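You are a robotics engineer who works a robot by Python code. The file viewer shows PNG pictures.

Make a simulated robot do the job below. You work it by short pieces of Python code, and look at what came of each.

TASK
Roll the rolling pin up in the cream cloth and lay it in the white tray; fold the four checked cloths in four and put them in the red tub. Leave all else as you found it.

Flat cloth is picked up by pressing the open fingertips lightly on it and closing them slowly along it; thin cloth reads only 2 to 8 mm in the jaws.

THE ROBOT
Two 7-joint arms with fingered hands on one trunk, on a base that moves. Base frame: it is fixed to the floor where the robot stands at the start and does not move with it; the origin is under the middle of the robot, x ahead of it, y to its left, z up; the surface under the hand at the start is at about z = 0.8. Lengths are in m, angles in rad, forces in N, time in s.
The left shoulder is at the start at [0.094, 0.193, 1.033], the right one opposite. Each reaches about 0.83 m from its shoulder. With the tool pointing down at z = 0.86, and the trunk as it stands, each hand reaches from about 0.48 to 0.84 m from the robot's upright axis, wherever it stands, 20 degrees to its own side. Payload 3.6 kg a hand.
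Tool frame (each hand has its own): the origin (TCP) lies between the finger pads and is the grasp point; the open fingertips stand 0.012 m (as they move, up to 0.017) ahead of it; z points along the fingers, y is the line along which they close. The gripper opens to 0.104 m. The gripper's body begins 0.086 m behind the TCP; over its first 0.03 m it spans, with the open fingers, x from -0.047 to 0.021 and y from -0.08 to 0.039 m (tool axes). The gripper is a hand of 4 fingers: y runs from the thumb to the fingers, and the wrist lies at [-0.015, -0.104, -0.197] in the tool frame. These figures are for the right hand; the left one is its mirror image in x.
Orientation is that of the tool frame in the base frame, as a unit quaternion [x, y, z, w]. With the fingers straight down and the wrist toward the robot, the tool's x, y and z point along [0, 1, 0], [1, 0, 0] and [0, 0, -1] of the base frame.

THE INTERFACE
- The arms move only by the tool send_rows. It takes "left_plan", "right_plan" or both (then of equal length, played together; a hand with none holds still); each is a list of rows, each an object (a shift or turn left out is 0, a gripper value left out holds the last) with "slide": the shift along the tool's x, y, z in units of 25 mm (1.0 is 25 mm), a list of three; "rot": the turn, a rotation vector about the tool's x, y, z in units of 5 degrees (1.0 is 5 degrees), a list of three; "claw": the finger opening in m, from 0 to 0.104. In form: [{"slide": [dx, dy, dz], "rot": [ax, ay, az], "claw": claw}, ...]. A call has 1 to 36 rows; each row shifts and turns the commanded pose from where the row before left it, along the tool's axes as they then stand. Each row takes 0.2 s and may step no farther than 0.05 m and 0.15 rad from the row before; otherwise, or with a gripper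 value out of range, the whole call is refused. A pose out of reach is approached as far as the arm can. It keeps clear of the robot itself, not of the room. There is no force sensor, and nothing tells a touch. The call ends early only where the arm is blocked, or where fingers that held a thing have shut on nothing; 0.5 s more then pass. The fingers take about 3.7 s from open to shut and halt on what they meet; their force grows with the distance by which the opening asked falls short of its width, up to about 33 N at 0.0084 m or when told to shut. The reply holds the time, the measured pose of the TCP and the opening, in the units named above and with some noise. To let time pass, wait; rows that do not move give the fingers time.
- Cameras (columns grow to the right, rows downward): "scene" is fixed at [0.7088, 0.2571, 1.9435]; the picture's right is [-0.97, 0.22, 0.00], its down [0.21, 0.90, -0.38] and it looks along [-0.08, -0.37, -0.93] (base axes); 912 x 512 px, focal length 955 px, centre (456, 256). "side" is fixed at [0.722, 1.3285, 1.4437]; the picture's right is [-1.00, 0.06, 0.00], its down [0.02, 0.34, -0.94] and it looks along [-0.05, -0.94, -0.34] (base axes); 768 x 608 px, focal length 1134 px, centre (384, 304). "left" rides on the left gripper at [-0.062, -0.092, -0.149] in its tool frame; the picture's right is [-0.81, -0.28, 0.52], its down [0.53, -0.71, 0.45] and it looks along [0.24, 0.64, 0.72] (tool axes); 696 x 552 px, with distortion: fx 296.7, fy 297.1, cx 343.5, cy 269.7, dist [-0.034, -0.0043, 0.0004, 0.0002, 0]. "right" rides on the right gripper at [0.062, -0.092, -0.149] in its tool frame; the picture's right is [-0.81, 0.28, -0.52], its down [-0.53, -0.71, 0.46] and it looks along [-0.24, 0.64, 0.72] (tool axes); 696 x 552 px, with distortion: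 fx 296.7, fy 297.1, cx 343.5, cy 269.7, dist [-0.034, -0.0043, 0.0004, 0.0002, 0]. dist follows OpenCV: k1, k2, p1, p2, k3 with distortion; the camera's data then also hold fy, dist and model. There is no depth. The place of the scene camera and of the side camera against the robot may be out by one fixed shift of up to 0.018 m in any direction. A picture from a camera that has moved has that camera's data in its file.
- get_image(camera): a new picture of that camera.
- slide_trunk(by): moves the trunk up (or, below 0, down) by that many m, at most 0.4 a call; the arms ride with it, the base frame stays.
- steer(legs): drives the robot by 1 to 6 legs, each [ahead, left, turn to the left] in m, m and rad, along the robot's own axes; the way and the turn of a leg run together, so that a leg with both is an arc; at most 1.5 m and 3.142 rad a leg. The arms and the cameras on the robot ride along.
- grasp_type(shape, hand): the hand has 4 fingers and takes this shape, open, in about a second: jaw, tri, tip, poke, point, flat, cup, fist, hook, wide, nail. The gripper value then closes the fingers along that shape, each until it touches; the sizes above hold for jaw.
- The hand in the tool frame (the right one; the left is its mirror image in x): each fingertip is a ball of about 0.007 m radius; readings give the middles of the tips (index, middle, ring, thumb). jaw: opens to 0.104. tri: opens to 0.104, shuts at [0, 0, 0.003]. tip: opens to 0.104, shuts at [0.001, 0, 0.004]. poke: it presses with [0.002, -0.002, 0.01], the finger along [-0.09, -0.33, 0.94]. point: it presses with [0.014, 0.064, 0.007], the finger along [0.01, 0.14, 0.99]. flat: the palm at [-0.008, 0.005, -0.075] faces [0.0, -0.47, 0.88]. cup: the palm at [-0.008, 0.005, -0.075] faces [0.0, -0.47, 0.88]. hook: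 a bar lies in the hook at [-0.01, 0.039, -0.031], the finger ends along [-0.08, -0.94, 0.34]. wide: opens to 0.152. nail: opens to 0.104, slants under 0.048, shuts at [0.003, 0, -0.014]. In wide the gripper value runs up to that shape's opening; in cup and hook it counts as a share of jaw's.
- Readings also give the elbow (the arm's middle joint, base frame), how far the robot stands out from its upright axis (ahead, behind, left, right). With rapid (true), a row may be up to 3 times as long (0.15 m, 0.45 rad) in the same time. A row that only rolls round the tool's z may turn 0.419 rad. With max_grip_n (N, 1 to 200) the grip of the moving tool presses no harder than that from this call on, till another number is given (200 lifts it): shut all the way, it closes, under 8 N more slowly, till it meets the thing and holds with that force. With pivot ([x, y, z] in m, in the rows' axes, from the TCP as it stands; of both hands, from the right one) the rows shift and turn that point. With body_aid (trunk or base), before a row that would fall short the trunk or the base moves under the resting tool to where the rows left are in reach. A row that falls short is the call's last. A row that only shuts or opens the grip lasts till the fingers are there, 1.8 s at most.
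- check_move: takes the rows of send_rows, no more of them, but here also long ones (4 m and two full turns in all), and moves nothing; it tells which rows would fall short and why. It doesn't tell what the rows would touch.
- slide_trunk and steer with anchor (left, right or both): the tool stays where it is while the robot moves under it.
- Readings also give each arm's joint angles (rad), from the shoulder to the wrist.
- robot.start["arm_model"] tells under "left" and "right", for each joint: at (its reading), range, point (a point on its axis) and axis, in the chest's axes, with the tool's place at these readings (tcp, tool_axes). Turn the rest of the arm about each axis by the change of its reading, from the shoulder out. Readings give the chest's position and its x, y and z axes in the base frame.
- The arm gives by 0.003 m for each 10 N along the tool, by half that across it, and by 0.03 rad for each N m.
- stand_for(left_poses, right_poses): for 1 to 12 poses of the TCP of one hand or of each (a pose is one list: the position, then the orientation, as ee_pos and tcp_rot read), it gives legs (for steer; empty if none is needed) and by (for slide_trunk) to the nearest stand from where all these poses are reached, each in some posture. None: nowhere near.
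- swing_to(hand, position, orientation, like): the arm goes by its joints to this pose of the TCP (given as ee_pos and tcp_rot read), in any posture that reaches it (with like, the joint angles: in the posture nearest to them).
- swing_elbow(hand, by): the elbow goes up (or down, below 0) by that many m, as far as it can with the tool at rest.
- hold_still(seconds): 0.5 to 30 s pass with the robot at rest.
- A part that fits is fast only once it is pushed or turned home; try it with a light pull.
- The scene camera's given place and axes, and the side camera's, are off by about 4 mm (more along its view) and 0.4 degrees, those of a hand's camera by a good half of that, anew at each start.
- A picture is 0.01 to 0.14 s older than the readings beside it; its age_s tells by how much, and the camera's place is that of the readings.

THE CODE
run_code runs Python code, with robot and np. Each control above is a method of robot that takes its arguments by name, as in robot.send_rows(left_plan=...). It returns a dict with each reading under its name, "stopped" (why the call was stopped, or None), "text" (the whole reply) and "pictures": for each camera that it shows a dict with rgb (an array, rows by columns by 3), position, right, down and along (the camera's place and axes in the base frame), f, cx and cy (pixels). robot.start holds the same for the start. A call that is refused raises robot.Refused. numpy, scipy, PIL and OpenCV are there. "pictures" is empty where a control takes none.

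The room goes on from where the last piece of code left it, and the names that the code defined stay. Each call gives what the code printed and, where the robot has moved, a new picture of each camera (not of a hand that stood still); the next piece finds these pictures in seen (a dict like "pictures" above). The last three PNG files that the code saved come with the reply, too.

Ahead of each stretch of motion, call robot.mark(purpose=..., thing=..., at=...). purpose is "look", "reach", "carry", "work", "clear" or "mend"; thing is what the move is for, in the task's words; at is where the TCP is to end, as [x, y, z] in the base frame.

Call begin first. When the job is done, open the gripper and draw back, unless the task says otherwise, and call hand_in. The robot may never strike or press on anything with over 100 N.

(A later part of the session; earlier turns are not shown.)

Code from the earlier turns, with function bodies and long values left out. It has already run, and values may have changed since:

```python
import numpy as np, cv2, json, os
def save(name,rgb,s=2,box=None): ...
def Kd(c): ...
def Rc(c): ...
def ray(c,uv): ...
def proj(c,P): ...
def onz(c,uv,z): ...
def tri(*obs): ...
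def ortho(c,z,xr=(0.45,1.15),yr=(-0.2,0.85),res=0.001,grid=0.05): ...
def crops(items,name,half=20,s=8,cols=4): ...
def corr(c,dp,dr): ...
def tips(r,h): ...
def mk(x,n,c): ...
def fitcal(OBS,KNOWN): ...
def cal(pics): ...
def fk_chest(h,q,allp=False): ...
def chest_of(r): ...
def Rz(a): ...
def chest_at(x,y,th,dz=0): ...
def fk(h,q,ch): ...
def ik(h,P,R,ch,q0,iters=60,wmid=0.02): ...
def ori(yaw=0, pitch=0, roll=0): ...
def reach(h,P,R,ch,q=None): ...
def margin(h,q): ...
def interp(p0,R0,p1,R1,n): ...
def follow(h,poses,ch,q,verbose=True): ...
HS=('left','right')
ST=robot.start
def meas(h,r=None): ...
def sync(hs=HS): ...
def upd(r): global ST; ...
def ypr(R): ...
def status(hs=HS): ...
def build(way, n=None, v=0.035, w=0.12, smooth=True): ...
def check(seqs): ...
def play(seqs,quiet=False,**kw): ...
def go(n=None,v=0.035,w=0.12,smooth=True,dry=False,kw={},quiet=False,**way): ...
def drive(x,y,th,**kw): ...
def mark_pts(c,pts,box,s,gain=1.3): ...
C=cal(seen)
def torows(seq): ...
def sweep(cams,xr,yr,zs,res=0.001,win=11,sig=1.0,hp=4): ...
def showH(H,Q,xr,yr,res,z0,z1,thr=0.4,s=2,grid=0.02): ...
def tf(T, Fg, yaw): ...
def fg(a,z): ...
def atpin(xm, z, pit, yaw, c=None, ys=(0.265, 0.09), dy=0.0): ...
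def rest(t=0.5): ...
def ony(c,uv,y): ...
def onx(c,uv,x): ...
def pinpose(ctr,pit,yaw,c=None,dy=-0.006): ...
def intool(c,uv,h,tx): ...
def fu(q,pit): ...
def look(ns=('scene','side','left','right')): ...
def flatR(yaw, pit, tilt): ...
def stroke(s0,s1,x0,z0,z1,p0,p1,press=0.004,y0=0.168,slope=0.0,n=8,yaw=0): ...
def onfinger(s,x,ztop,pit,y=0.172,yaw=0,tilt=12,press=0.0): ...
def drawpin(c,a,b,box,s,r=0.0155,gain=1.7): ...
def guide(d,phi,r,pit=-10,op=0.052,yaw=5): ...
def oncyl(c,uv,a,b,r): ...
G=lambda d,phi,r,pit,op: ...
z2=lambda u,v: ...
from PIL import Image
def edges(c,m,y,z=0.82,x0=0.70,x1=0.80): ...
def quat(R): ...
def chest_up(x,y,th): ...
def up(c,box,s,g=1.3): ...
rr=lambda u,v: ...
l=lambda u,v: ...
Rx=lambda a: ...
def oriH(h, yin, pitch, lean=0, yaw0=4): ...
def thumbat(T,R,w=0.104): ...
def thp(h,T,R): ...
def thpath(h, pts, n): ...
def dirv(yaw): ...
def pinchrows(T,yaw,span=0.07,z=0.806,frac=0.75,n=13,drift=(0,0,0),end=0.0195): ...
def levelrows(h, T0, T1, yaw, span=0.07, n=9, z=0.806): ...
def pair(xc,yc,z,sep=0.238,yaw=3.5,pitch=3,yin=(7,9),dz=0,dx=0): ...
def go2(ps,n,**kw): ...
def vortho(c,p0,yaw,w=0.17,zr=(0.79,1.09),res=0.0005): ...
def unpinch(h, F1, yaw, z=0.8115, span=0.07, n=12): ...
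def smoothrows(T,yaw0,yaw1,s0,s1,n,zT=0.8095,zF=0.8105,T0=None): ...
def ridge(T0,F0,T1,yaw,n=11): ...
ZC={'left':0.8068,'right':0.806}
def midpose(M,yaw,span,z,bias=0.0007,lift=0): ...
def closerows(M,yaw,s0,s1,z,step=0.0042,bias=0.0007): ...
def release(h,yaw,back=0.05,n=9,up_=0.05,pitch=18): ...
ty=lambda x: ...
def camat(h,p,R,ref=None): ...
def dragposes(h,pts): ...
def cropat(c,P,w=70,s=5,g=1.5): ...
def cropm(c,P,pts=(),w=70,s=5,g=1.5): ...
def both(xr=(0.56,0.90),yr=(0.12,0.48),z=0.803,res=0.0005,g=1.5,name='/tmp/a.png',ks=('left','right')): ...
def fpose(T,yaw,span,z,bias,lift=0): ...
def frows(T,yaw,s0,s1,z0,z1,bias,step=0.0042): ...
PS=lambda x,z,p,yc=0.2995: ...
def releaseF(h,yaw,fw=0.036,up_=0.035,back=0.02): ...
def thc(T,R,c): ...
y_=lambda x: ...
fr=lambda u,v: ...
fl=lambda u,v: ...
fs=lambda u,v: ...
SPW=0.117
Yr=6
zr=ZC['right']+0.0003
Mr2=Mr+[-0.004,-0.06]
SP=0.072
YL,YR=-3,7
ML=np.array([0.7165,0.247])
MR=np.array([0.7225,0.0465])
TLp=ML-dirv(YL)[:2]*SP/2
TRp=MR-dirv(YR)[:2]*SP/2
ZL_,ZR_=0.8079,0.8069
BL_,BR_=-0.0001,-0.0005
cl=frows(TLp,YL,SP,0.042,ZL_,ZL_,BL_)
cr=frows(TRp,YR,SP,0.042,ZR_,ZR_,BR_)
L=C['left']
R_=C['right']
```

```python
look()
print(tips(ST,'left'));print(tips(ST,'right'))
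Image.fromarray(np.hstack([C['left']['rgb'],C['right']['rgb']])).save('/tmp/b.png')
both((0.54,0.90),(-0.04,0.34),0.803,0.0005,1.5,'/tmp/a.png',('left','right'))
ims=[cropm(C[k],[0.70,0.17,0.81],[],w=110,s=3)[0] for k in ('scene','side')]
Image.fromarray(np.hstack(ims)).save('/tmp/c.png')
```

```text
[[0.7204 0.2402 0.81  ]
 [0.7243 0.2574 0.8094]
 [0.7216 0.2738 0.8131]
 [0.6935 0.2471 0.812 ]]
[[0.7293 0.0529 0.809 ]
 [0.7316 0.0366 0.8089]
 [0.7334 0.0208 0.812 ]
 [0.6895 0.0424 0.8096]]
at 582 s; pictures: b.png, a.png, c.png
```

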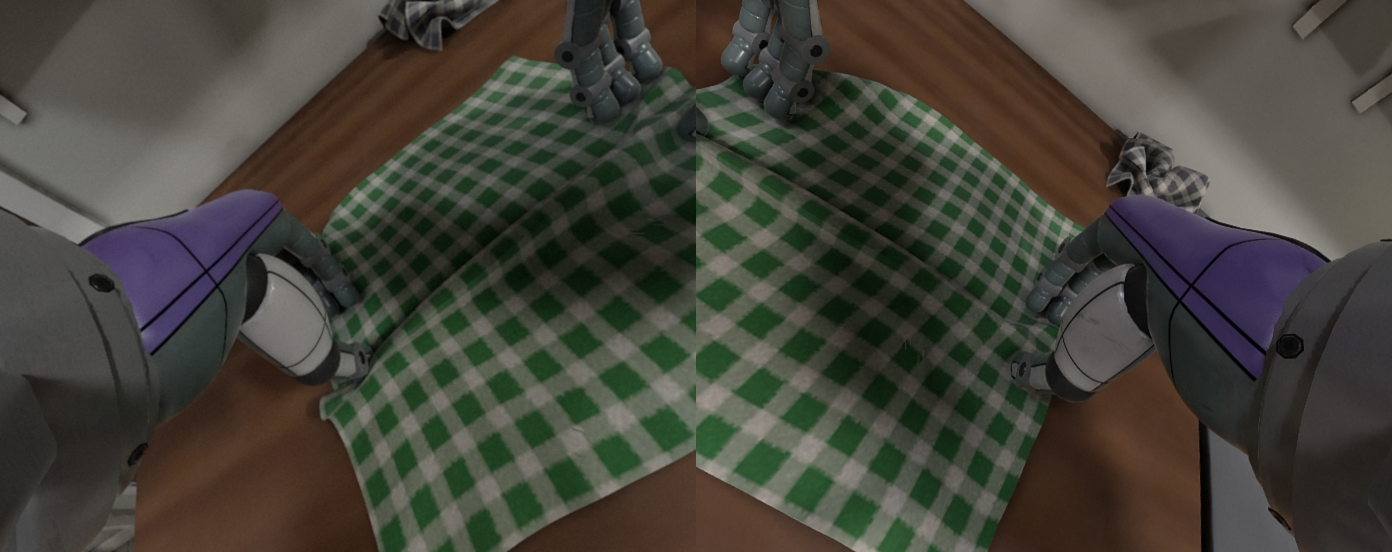

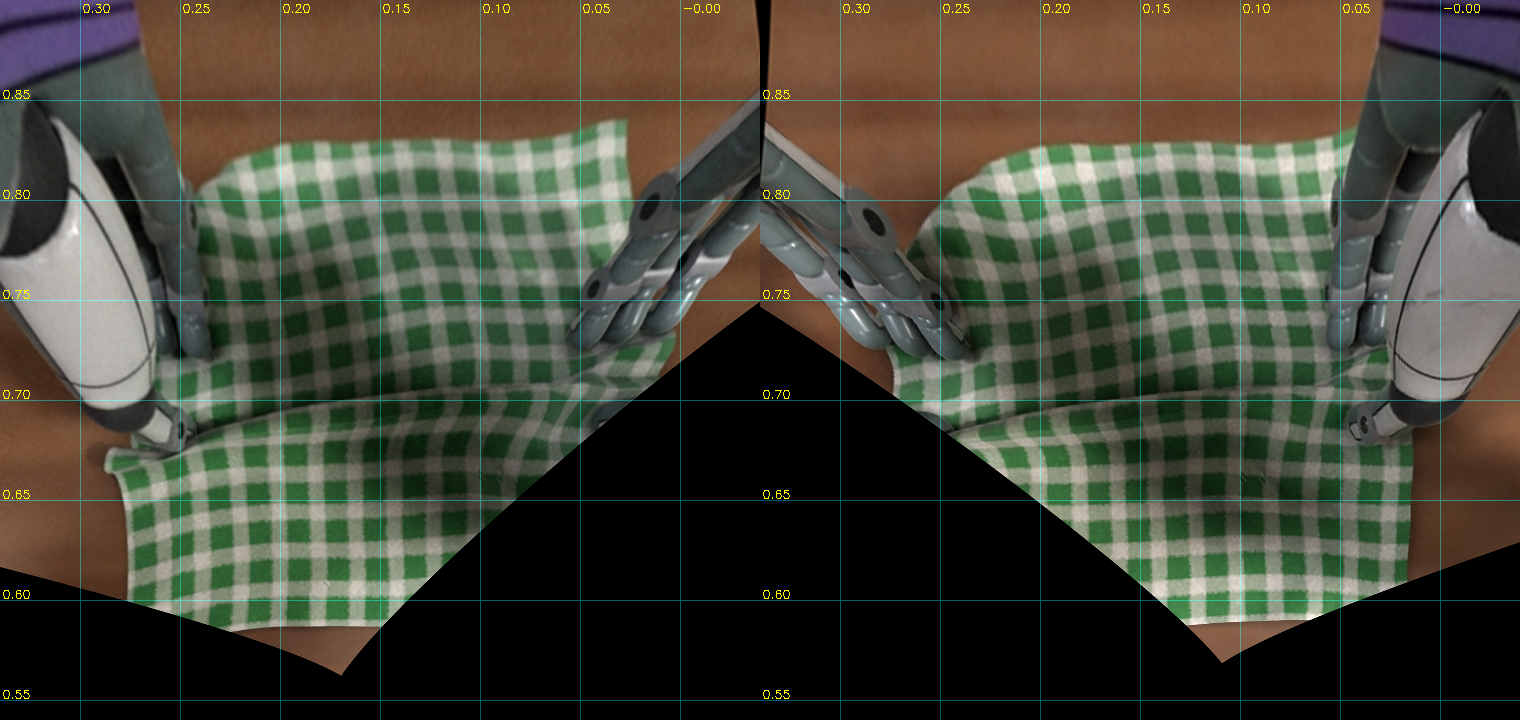

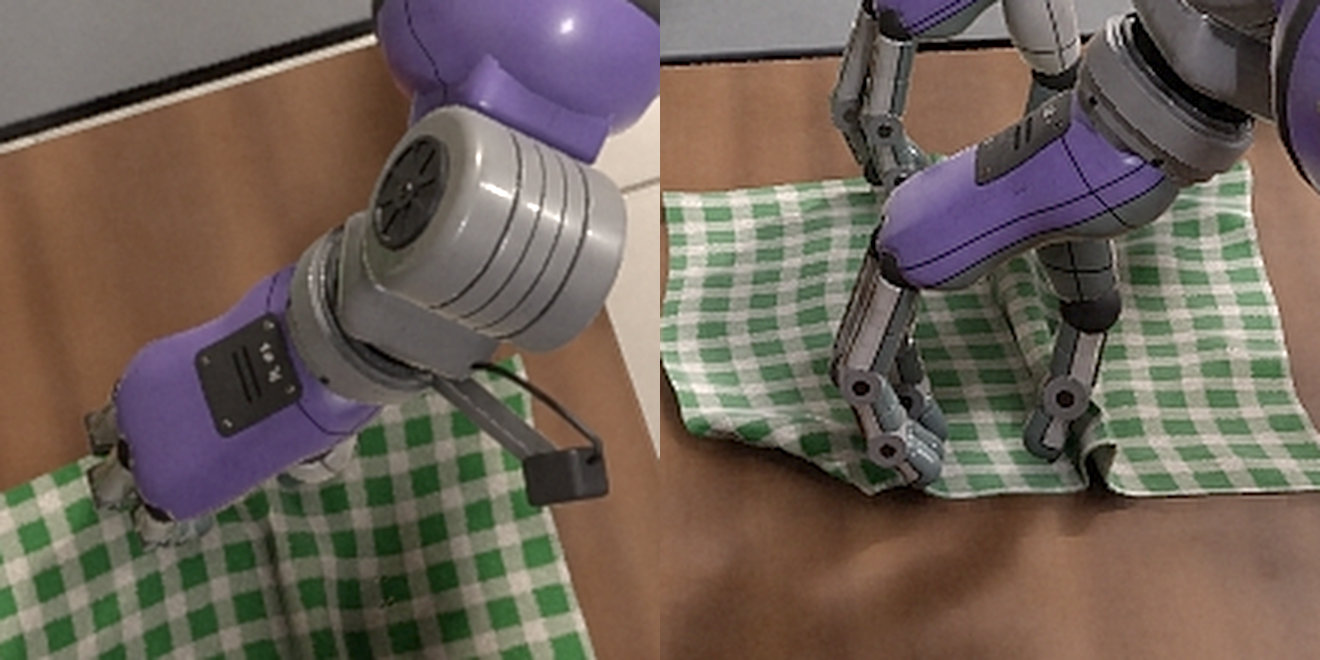

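```python
print(TLp,TRp)
f=dirv(YL)
T0=np.array([TLp[0],TLp[1],0.808]);F0=T0+f*0.042
rows=[]
N=8
for i in range(1,N+1):
    t=i/N
    T=T0+[0,0,0.010*min(1,t*2.5)]+f*0.006*min(1,t*2.5)*(1-t)
    F=F0+f*0.031*t; F[2]=0.8076
    rows.append(tf(T,F,YL))
robot.mark(purpose='mend',thing='green checked cloth',at=[float(v) for v in rows[-1][0]])
go(left=rows,n=[1]*N,smooth=False)
print(tips(ST,'left'))
look()
both((0.54,0.90),(-0.04,0.34),0.803,0.0005,1.5,'/tmp/a.png',('left','right'))
ims=[cropm(C[k],[0.70,0.22,0.81],[],w=110,s=4)[0] for k in ('side',)]
Image.fromarray(np.hstack(ims)).save('/tmp/c.png')
```

```text
[0.6805 0.2489] [0.6868 0.0421]
rows 8
t=584.1 stopped=None base=[0.1148, 0.1236, 0.061]
  left [0.7191 0.2466 0.8181] ypr [-2.9 -6.7 -0.2] meas-cmd mm [ 1.7 -0.4  1.8] deg [-0.3 -0.6  0.2] w 0.0614 q [ 2.02  0.59 -1.33  1.66  1.01 -1.4   0.94] elb [0.4581, 0.489, 0.988]
[[0.7588 0.2386 0.8092]
 [0.7579 0.2555 0.8097]
 [0.7554 0.2725 0.8139]
 [0.6825 0.2482 0.8195]]
at 584 s; pictures: scene, right, left, side, a.png, c.png
```

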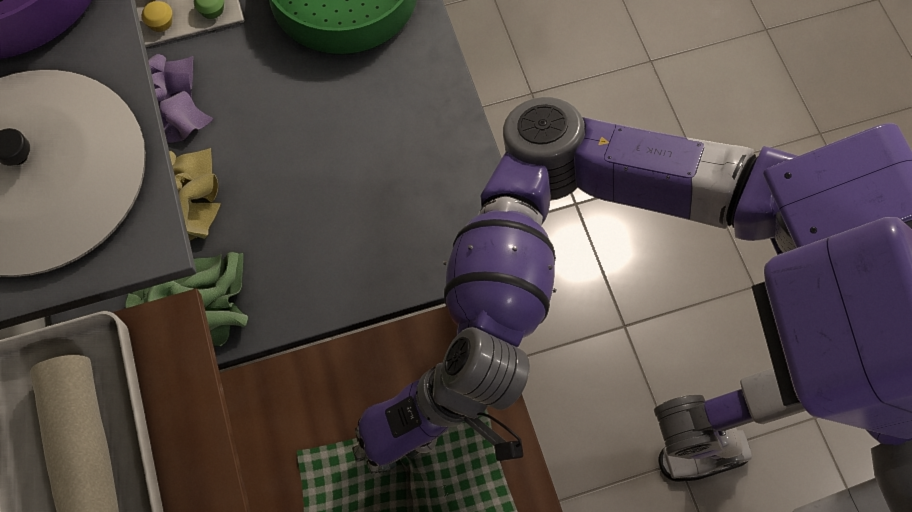

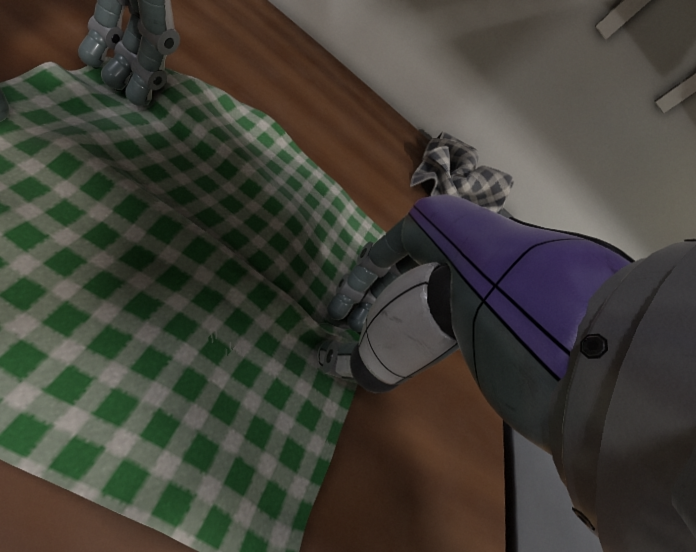

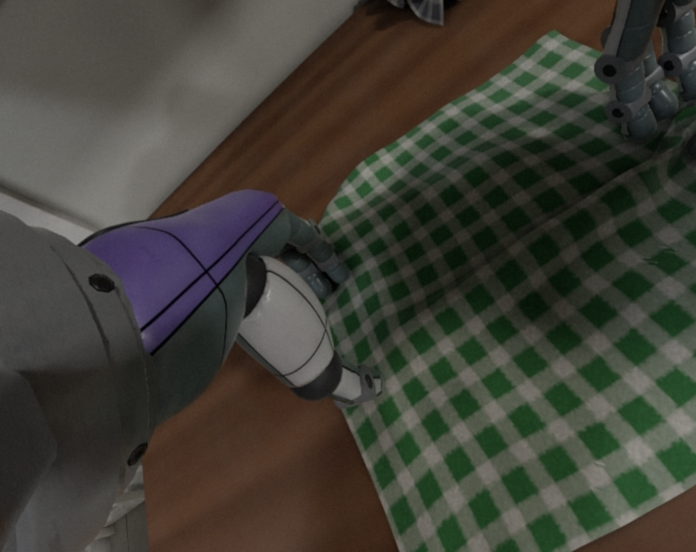

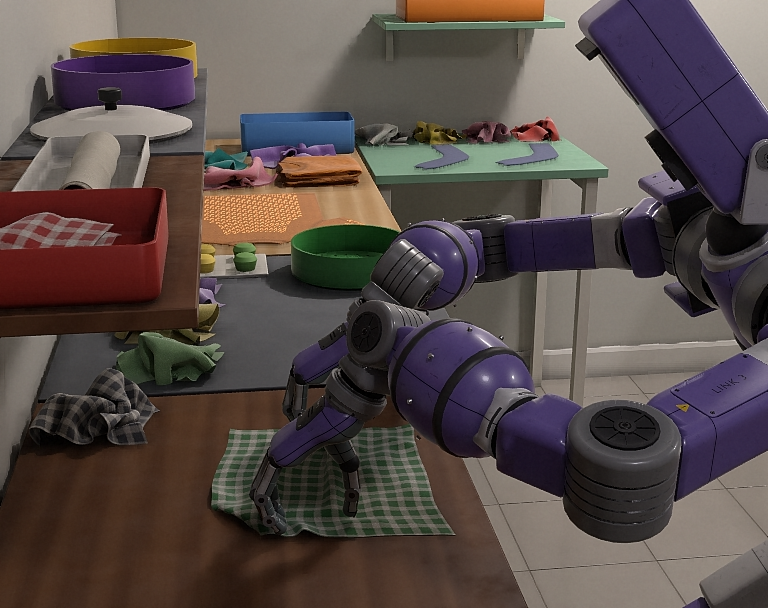

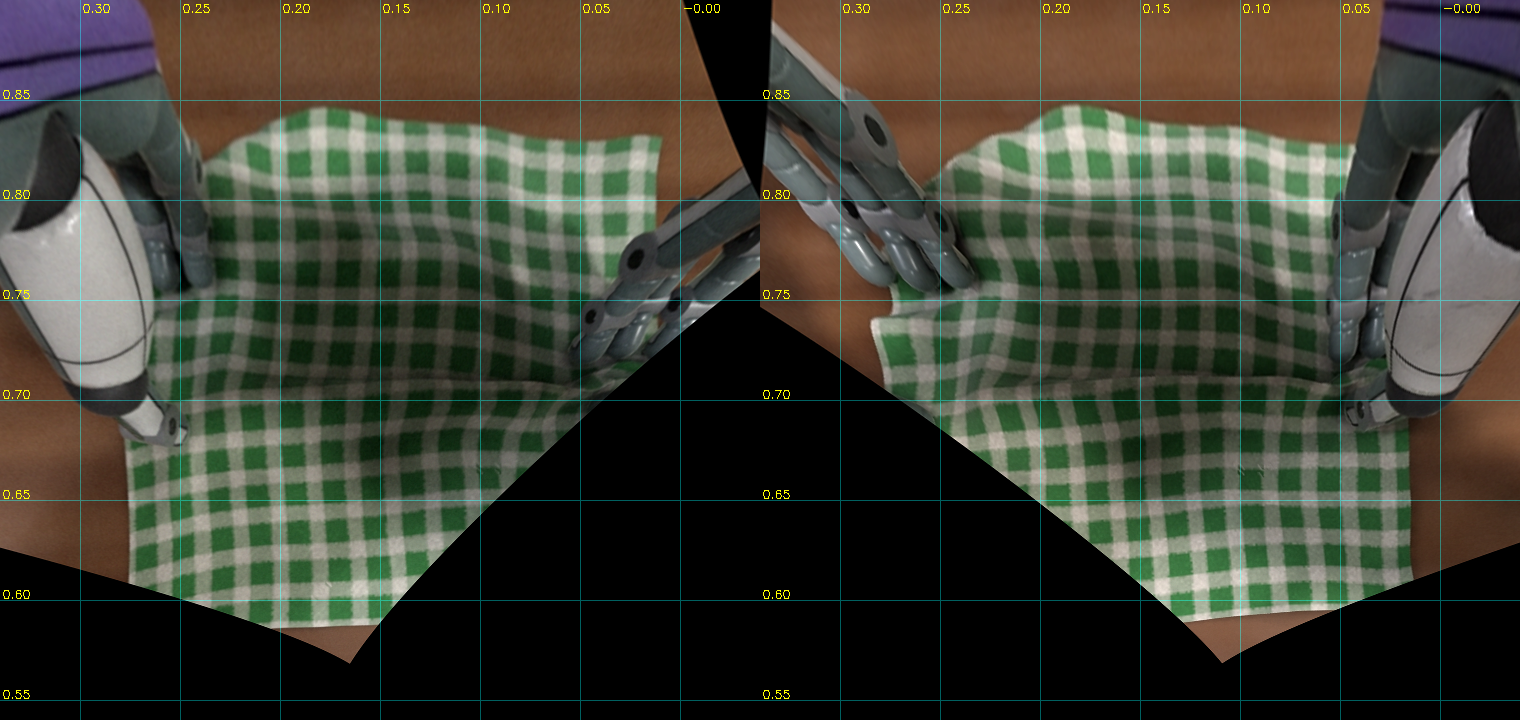

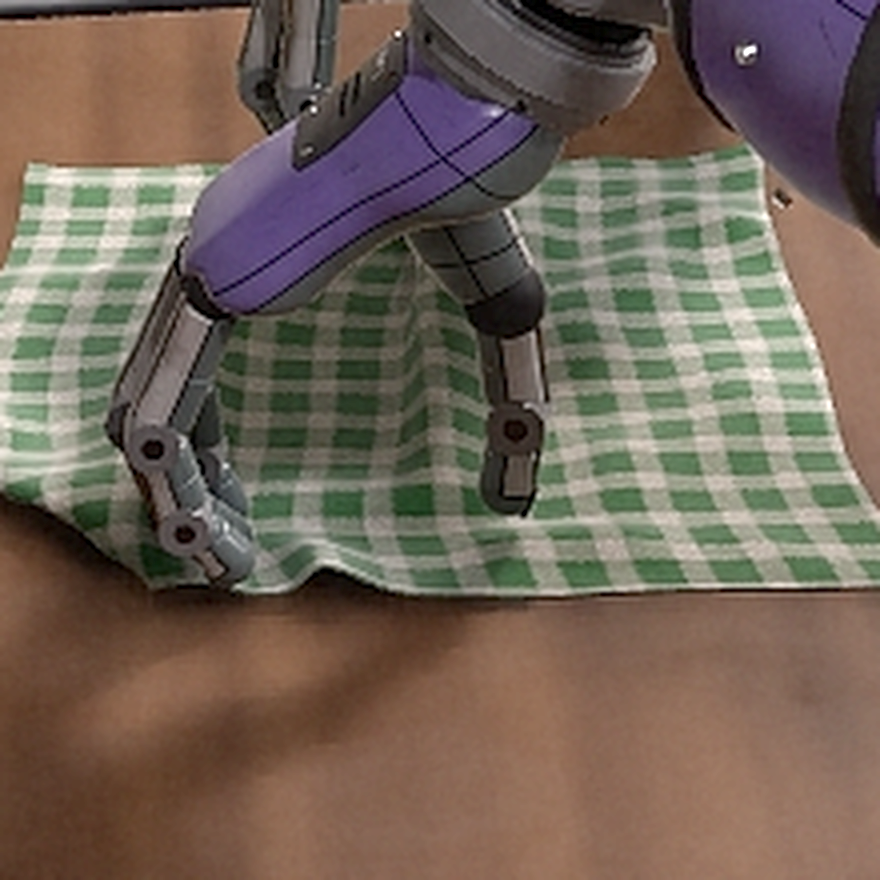

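```python
TLp=np.array([0.6805,0.2489]);ZL_=0.8072;BL_=0.0012
rows=[fpose(TLp,YL,0.073,ZL_,BL_)]+frows(TLp,YL,0.073,0.052,ZL_,ZL_,BL_)
robot.mark(purpose='mend',thing='green checked cloth',at=[float(v) for v in rows[-1][0]])
go(left=rows,n=[3]+[1]*(len(rows)-1),smooth=False)
print(tips(ST,'left'))
look()
both((0.54,0.90),(-0.04,0.34),0.803,0.0005,1.5,'/tmp/a.png',('left','right'))
ims=[cropm(C[k],[0.70,0.22,0.81],[],w=110,s=4)[0] for k in ('side',)]
Image.fromarray(np.hstack(ims)).save('/tmp/c.png')
```

```text
rows 8
t=586.2 stopped=None base=[0.1148, 0.1236, 0.061]
  left [0.7085 0.2471 0.8138] ypr [-2.9  2.9 -0.2] meas-cmd mm [ 2.2 -0.4  3.1] deg [-0.3 -0.5  0.1] w 0.0361 q [ 1.98  0.68 -1.37  1.87  0.81 -1.33  1.09] elb [0.44, 0.512, 0.979]
[[0.7353 0.2402 0.8116]
 [0.7347 0.2565 0.812 ]
 [0.7352 0.2745 0.8147]
 [0.685  0.2483 0.8108]]
at 587 s; pictures: scene, left, side, a.png, c.png
```

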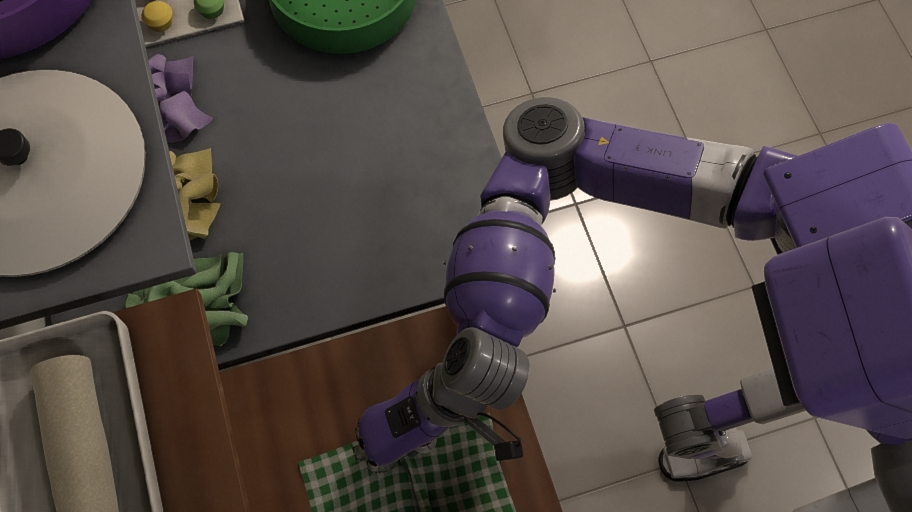

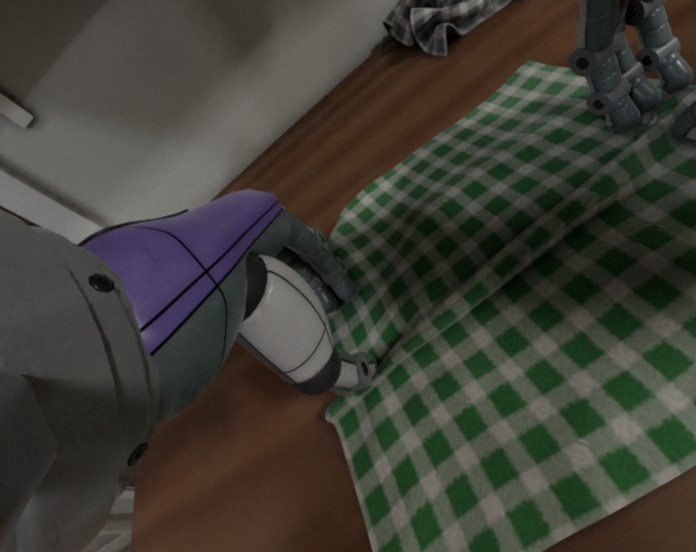

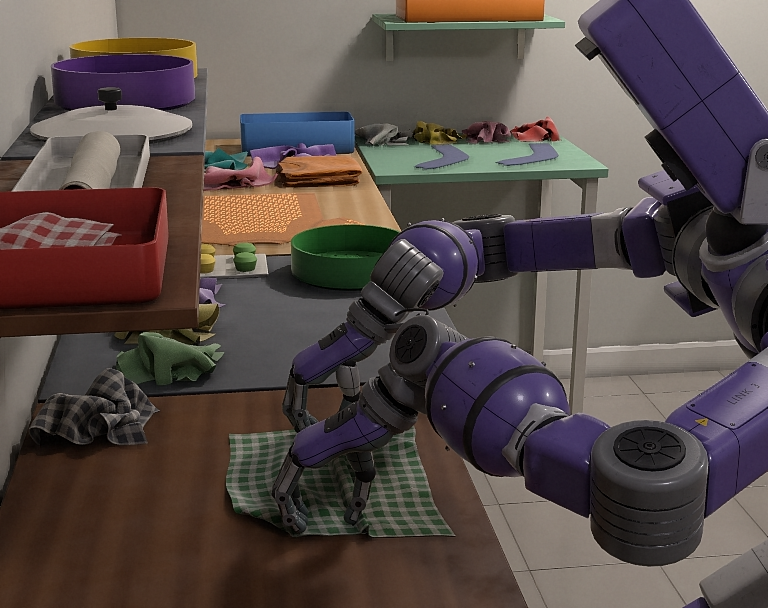

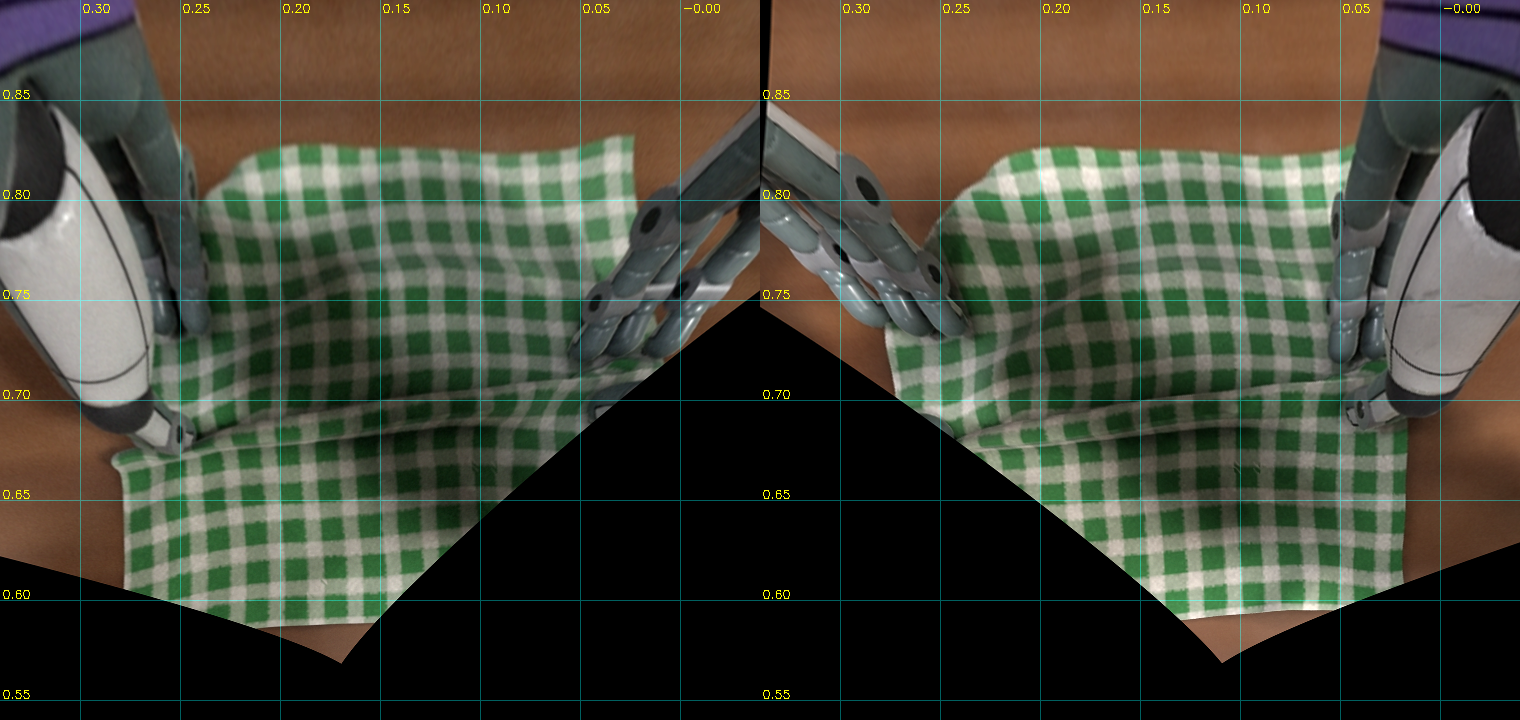

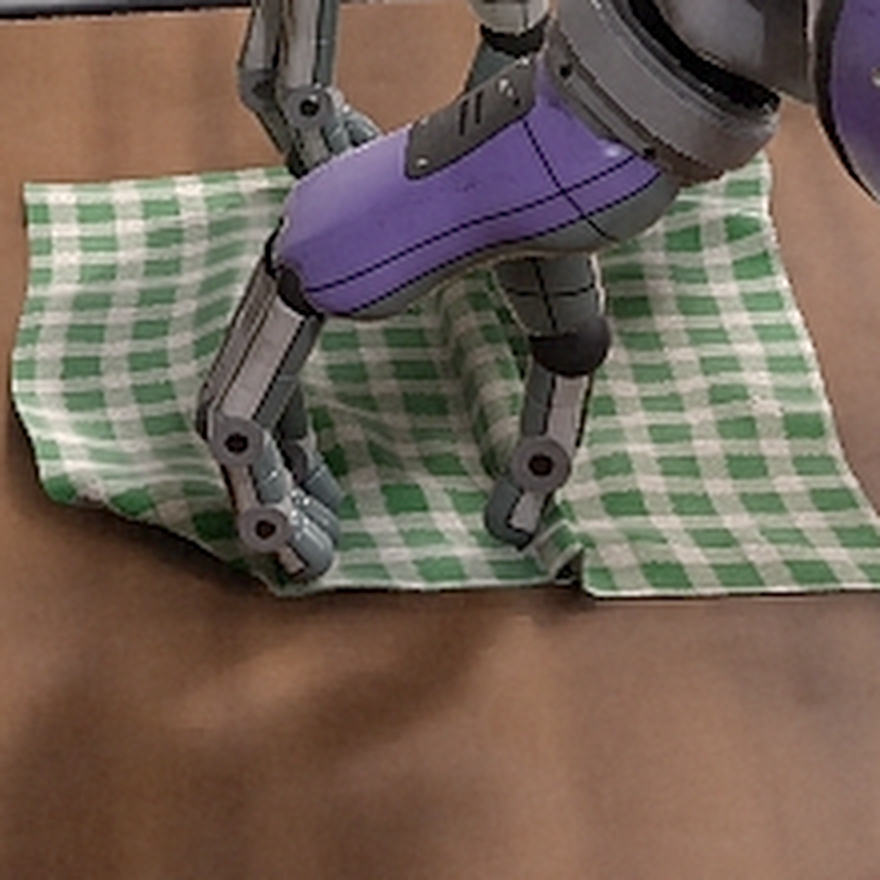

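```python
for i in range(3):
    r=robot.get_image(camera='left')
    if 'left_fingertips' in r:
        print(tips(r,'left').round(4).tolist(),r['left_width'],r['left_ee_pos']); print(tips(r,'right').round(4).tolist(),r['right_width'])
    else: print(list(r.keys()))
tp=tips(ST,'left')
ims=[cropm(C['left'],tp[3],[tp[3],tp[0]],w=60,s=6)[0],cropm(C['side'],(tp[3]+tp[1])/2,list(tp),w=45,s=8)[0]]
Image.fromarray(np.hstack(ims)).save('/tmp/a.png')
ims=[cropm(C['right'],(tp[3]+tp[1])/2,list(tp),w=80,s=5,g=2)[0]]
Image.fromarray(np.hstack(ims)).save('/tmp/b.png')
```

```text
['stopped', 'text', 'taken', 'pictures']
['stopped', 'text', 'taken', 'pictures']
['stopped', 'text', 'taken', 'pictures']
at 587 s; pictures: a.png, b.png
```

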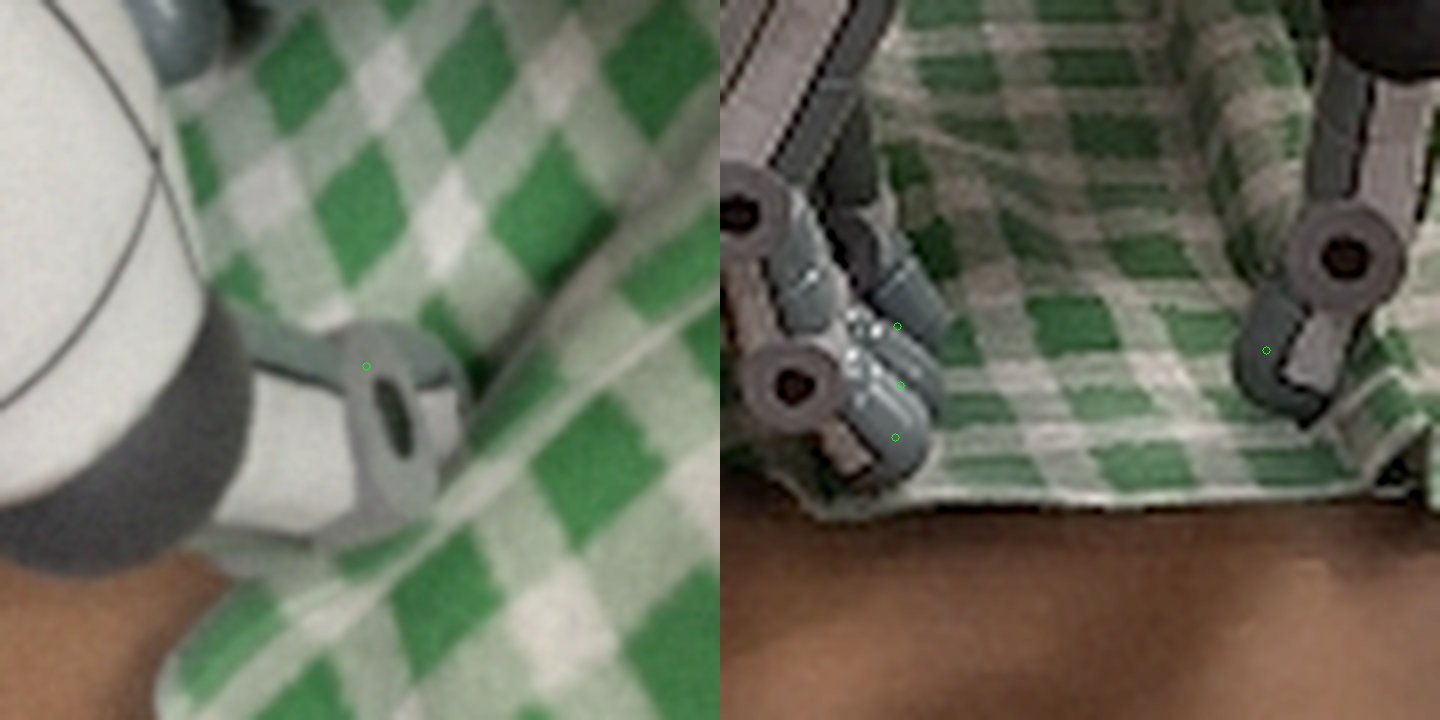

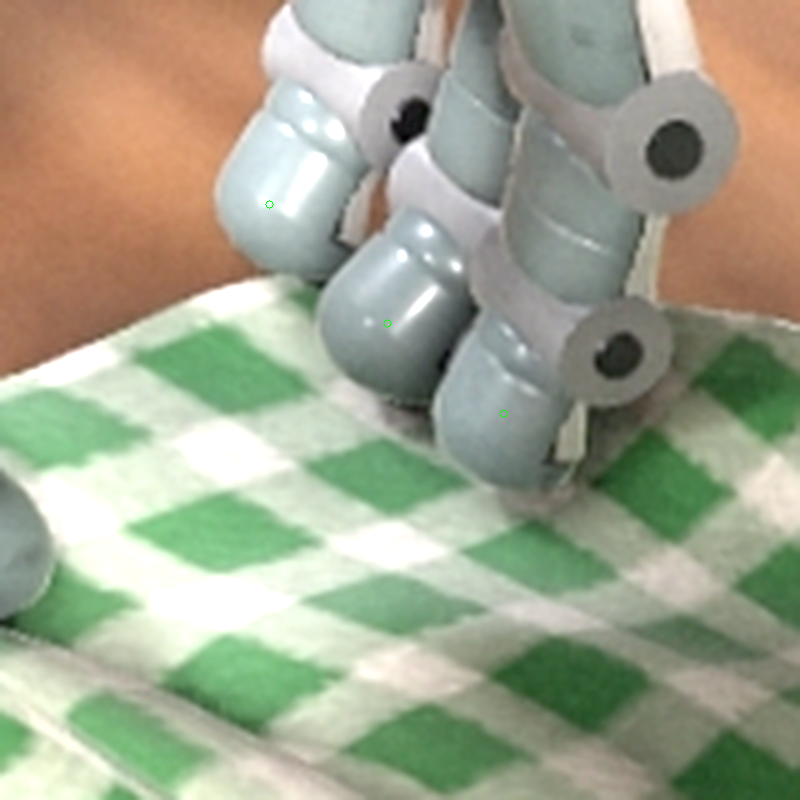

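```python
r=upd(robot.hold_still(seconds=0.5))
for h in HS:
    print(h,tips(r,h).round(4).tolist(),r[h+'_width'],np.array(r[h+'_fingertips']).round(4).tolist())
status()
print(r['text'][:1500])
```

```text
left [[0.7253, 0.2409, 0.8096], [0.7291, 0.2573, 0.8089], [0.7296, 0.2739, 0.8123], [0.6946, 0.246, 0.8104]] 0.0308 [[-0.0054, 0.0179, 0.0027], [0.0112, 0.0208, 0.0034], [0.0278, 0.0206, 0.0], [-0.0019, -0.013, 0.0004]]
right [[0.7215, 0.0524, 0.8081], [0.7251, 0.0354, 0.8084], [0.7225, 0.019, 0.8123], [0.6941, 0.0425, 0.8102]] 0.0176 [[0.0059, 0.0135, 0.0044], [-0.0114, 0.0149, 0.0041], [-0.0273, 0.0103, 0.0002], [-0.0004, -0.0149, 0.0019]]
t=587.0 stopped=None base=[0.1147, 0.1236, 0.061]
  left [0.7076 0.2472 0.8114] ypr [-3.   2.7 -0.2] meas-cmd mm [ 1.3 -0.3  0.7] deg [-0.2 -0.2 -0. ] w 0.0308 q [ 1.97  0.68 -1.37  1.87  0.81 -1.33  1.1 ] elb [0.44, 0.512, 0.978]
  right [0.7088 0.0448 0.8123] ypr [ 7.3  0.8 -0.1] meas-cmd mm [1.2 0.1 1.9] deg [-0.  -0.1  0.3] w 0.0176 q [ 1.89  0.74 -1.26  1.92 -2.33  1.41 -2.08] elb [0.471, -0.237, 0.964]
time: 587.0
left_ee_pos: [0.7076, 0.2472, 0.8114]
left_tcp_rot: [0.725, 0.688, 0.015, 0.018]
left_width: 0.0308
left_shape: jaw
left_fingertips: [[-0.0054, 0.0179, 0.0027], [0.0112, 0.0208, 0.0034], [0.0278, 0.0206, 0.0], [-0.0019, -0.013, 0.0004]]
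left_joint angles: [1.974, 0.679, -1.372, 1.869, 0.81, -1.33, 1.096]
left_elbow: [0.44, 0.512, 0.978]
right_ee_pos: [0.7088, 0.0448, 0.8123]
right_tcp_rot: [0.661, 0.751, 0.005, 0.005]
right_width: 0.0176
right_shape: jaw
right_fingertips: [[0.0059, 0.0135, 0.0044], [-0.0114, 0.0149, 0.0041], [-0.0273, 0.0103, 0.0002], [-0.0004, -0.0149, 0.0019]]
right_joint angles: [1.892, 0.744, -1.257, 1.918, -2.327, 1.407, -2.084]
right_elbow: [0.471, -0.237, 0.964]
trunk travel left (down, up): [-0.259, 0.277]
robot x, y, heading: [0.1147, 0.1236, 0.061]
stands out: [0.66, 0.29, 0.43, 0.45]
chest position: [0.1918, 0.1293, 1.044]
chest axes: [[0.805, 0.0506, -0.5911], [-0.0628, 0.998, 0.0], [0.5899, 0.0371, 0.8066]]
at 587 s; pictures: scene, left, side
```

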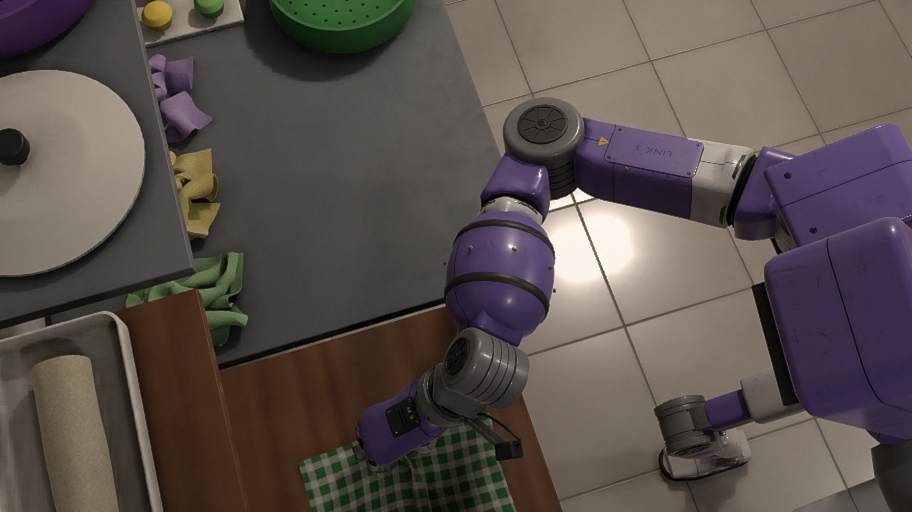

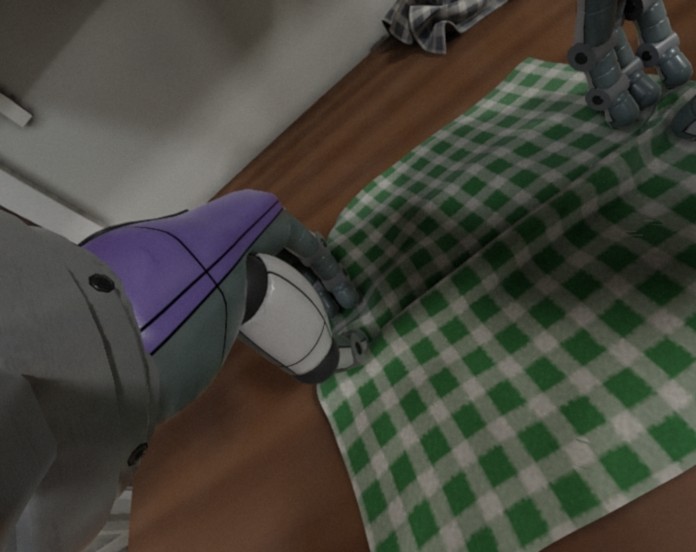

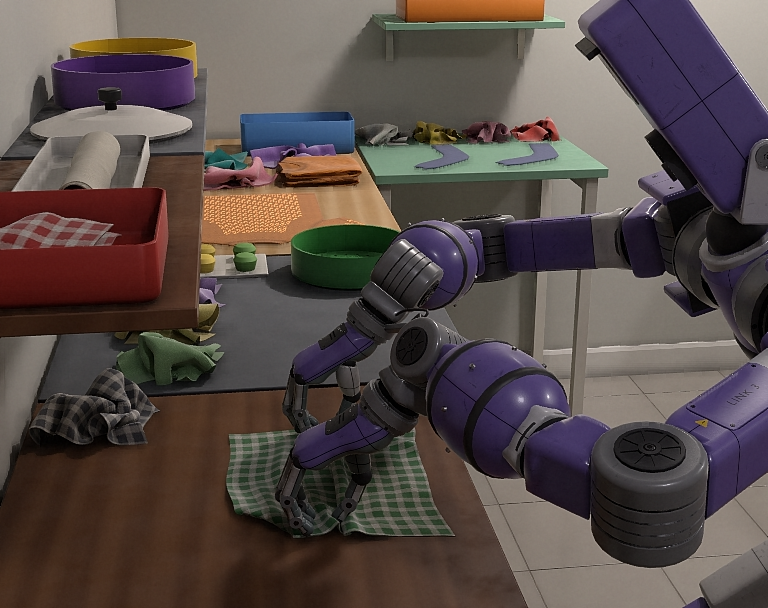

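```python
look()
both((0.54,0.90),(-0.04,0.34),0.803,0.0005,1.5,'/tmp/a.png',('left','right'))
ims=[cropm(C[k],[0.70,0.22,0.81],list(tips(ST,'left')),w=110,s=4)[0] for k in ('side',)]
Image.fromarray(np.hstack(ims)).save('/tmp/c.png')
ims=[cropm(C['left'],tips(ST,'left')[3],[],w=110,s=3,g=2)[0],cropm(C['right'],tips(ST,'right')[3],[],w=110,s=3,g=2)[0]]
Image.fromarray(np.hstack(ims)).save('/tmp/b.png')
```

```text
at 587 s; pictures: a.png, c.png, b.png
```

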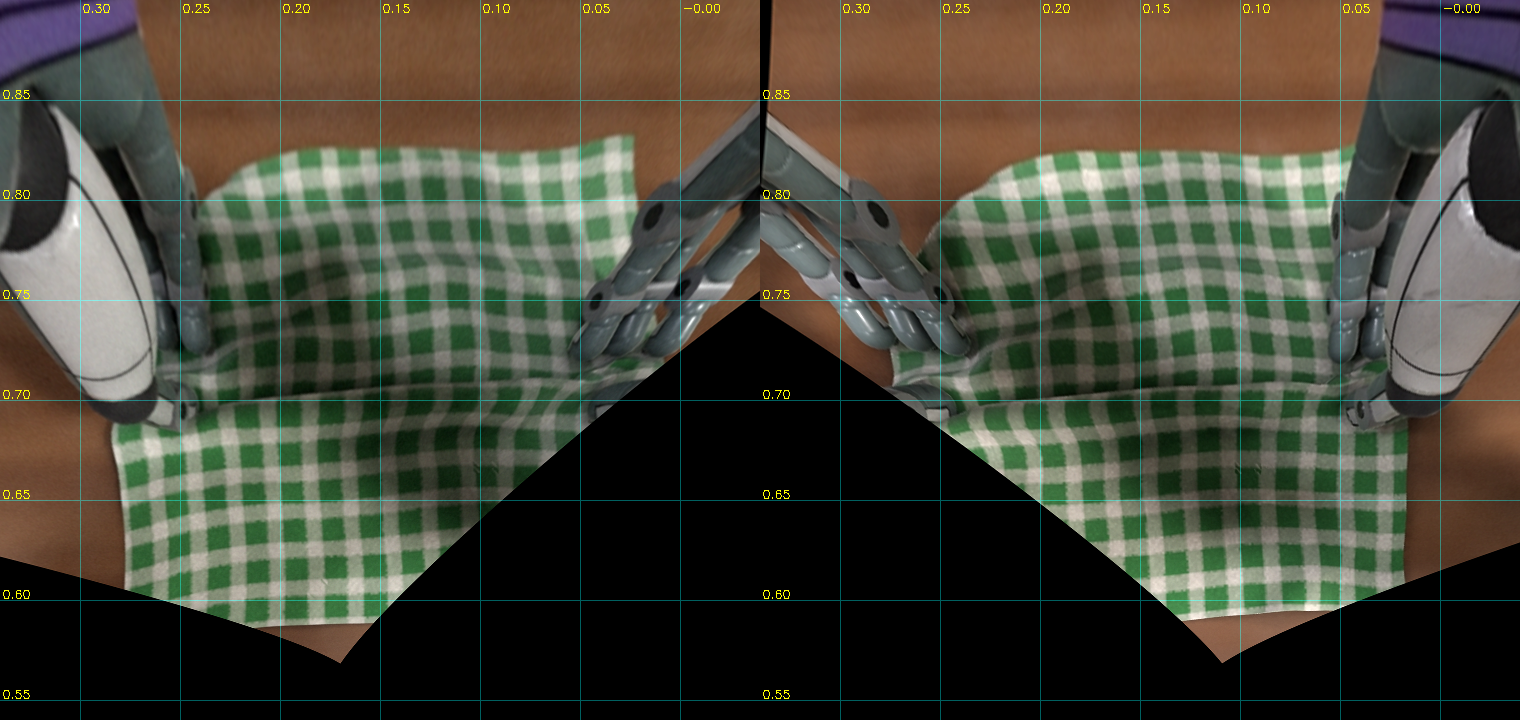

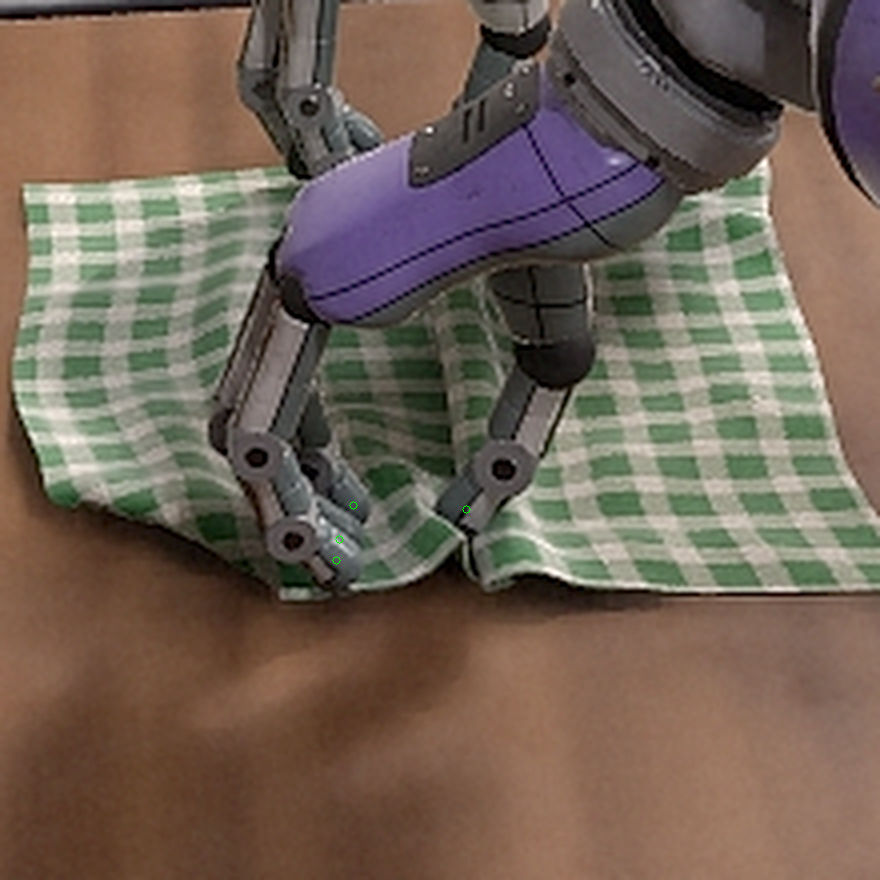

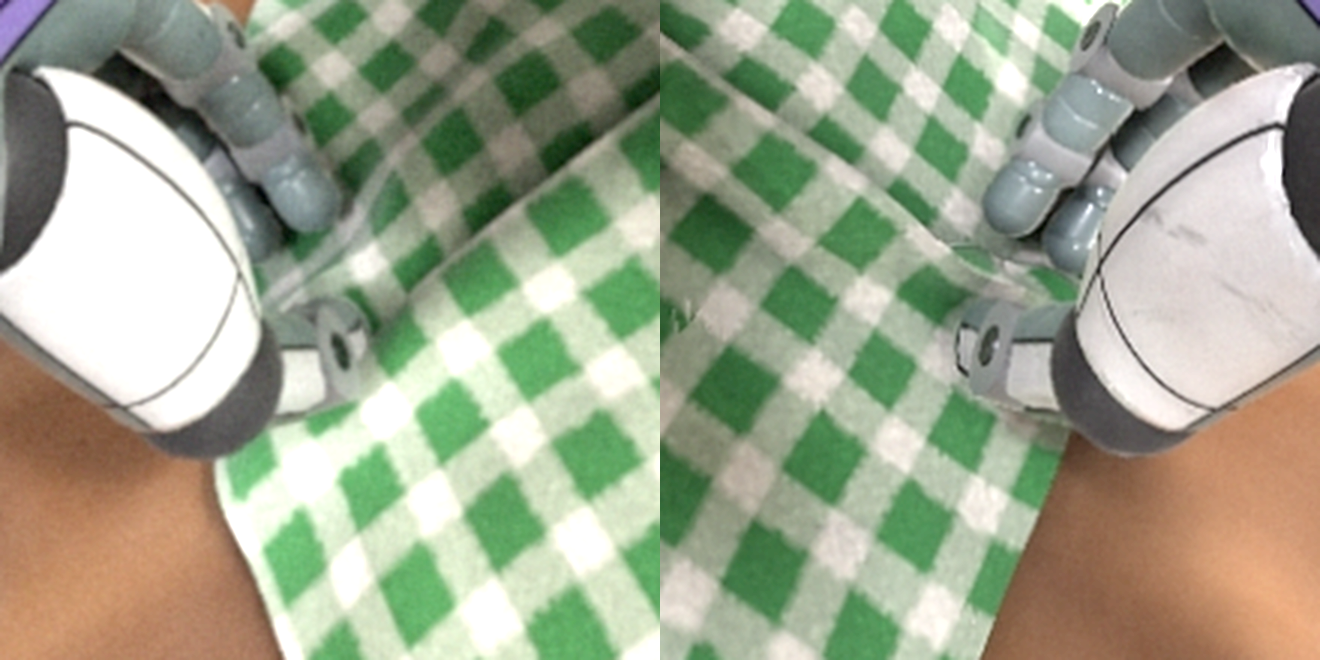

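```python
f=dirv(YL)
F1=np.array([0.6805,0.2489,0.8078])+f*0.047
rows=[tf(np.r_[(F1-f*0.048)[:2],0.816],F1,YL),tf(np.r_[(F1-f*0.053)[:2],0.820],F1,YL),tf(np.r_[(F1-f*0.058)[:2],0.817],F1,YL)]
robot.mark(purpose='mend',thing='green checked cloth',at=[float(v) for v in rows[-1][0]])
go(left=rows,n=[2,1,1],smooth=False)
print(tips(ST,'left'),tips(ST,'right'))
look()
both((0.54,0.90),(-0.04,0.34),0.803,0.0005,1.5,'/tmp/a.png',('left','right'))
ims=[cropm(C[k],[0.70,0.22,0.81],list(tips(ST,'left')),w=110,s=4)[0] for k in ('side',)]
Image.fromarray(np.hstack(ims)).save('/tmp/c.png')
```

```text
rows 4
t=588.5 stopped=None base=[0.1147, 0.1236, 0.061]
  left [0.6997 0.2475 0.8166] ypr [-3.1 -7.8 -0. ] meas-cmd mm [ 0.7 -0.4  0.7] deg [-0.1 -0.2 -0.1] w 0.04 q [ 2.02  0.62 -1.34  1.74  1.02 -1.42  0.98] elb [0.453, 0.497, 0.989]
[[0.7252 0.2396 0.8095]
 [0.7267 0.2568 0.8111]
 [0.7292 0.2735 0.8127]
 [0.6712 0.2484 0.8179]] [[0.7214 0.0524 0.8081]
 [0.725  0.0354 0.8084]
 [0.7224 0.019  0.8122]
 [0.694  0.0425 0.8102]]
at 589 s; pictures: scene, left, side, a.png, c.png
```

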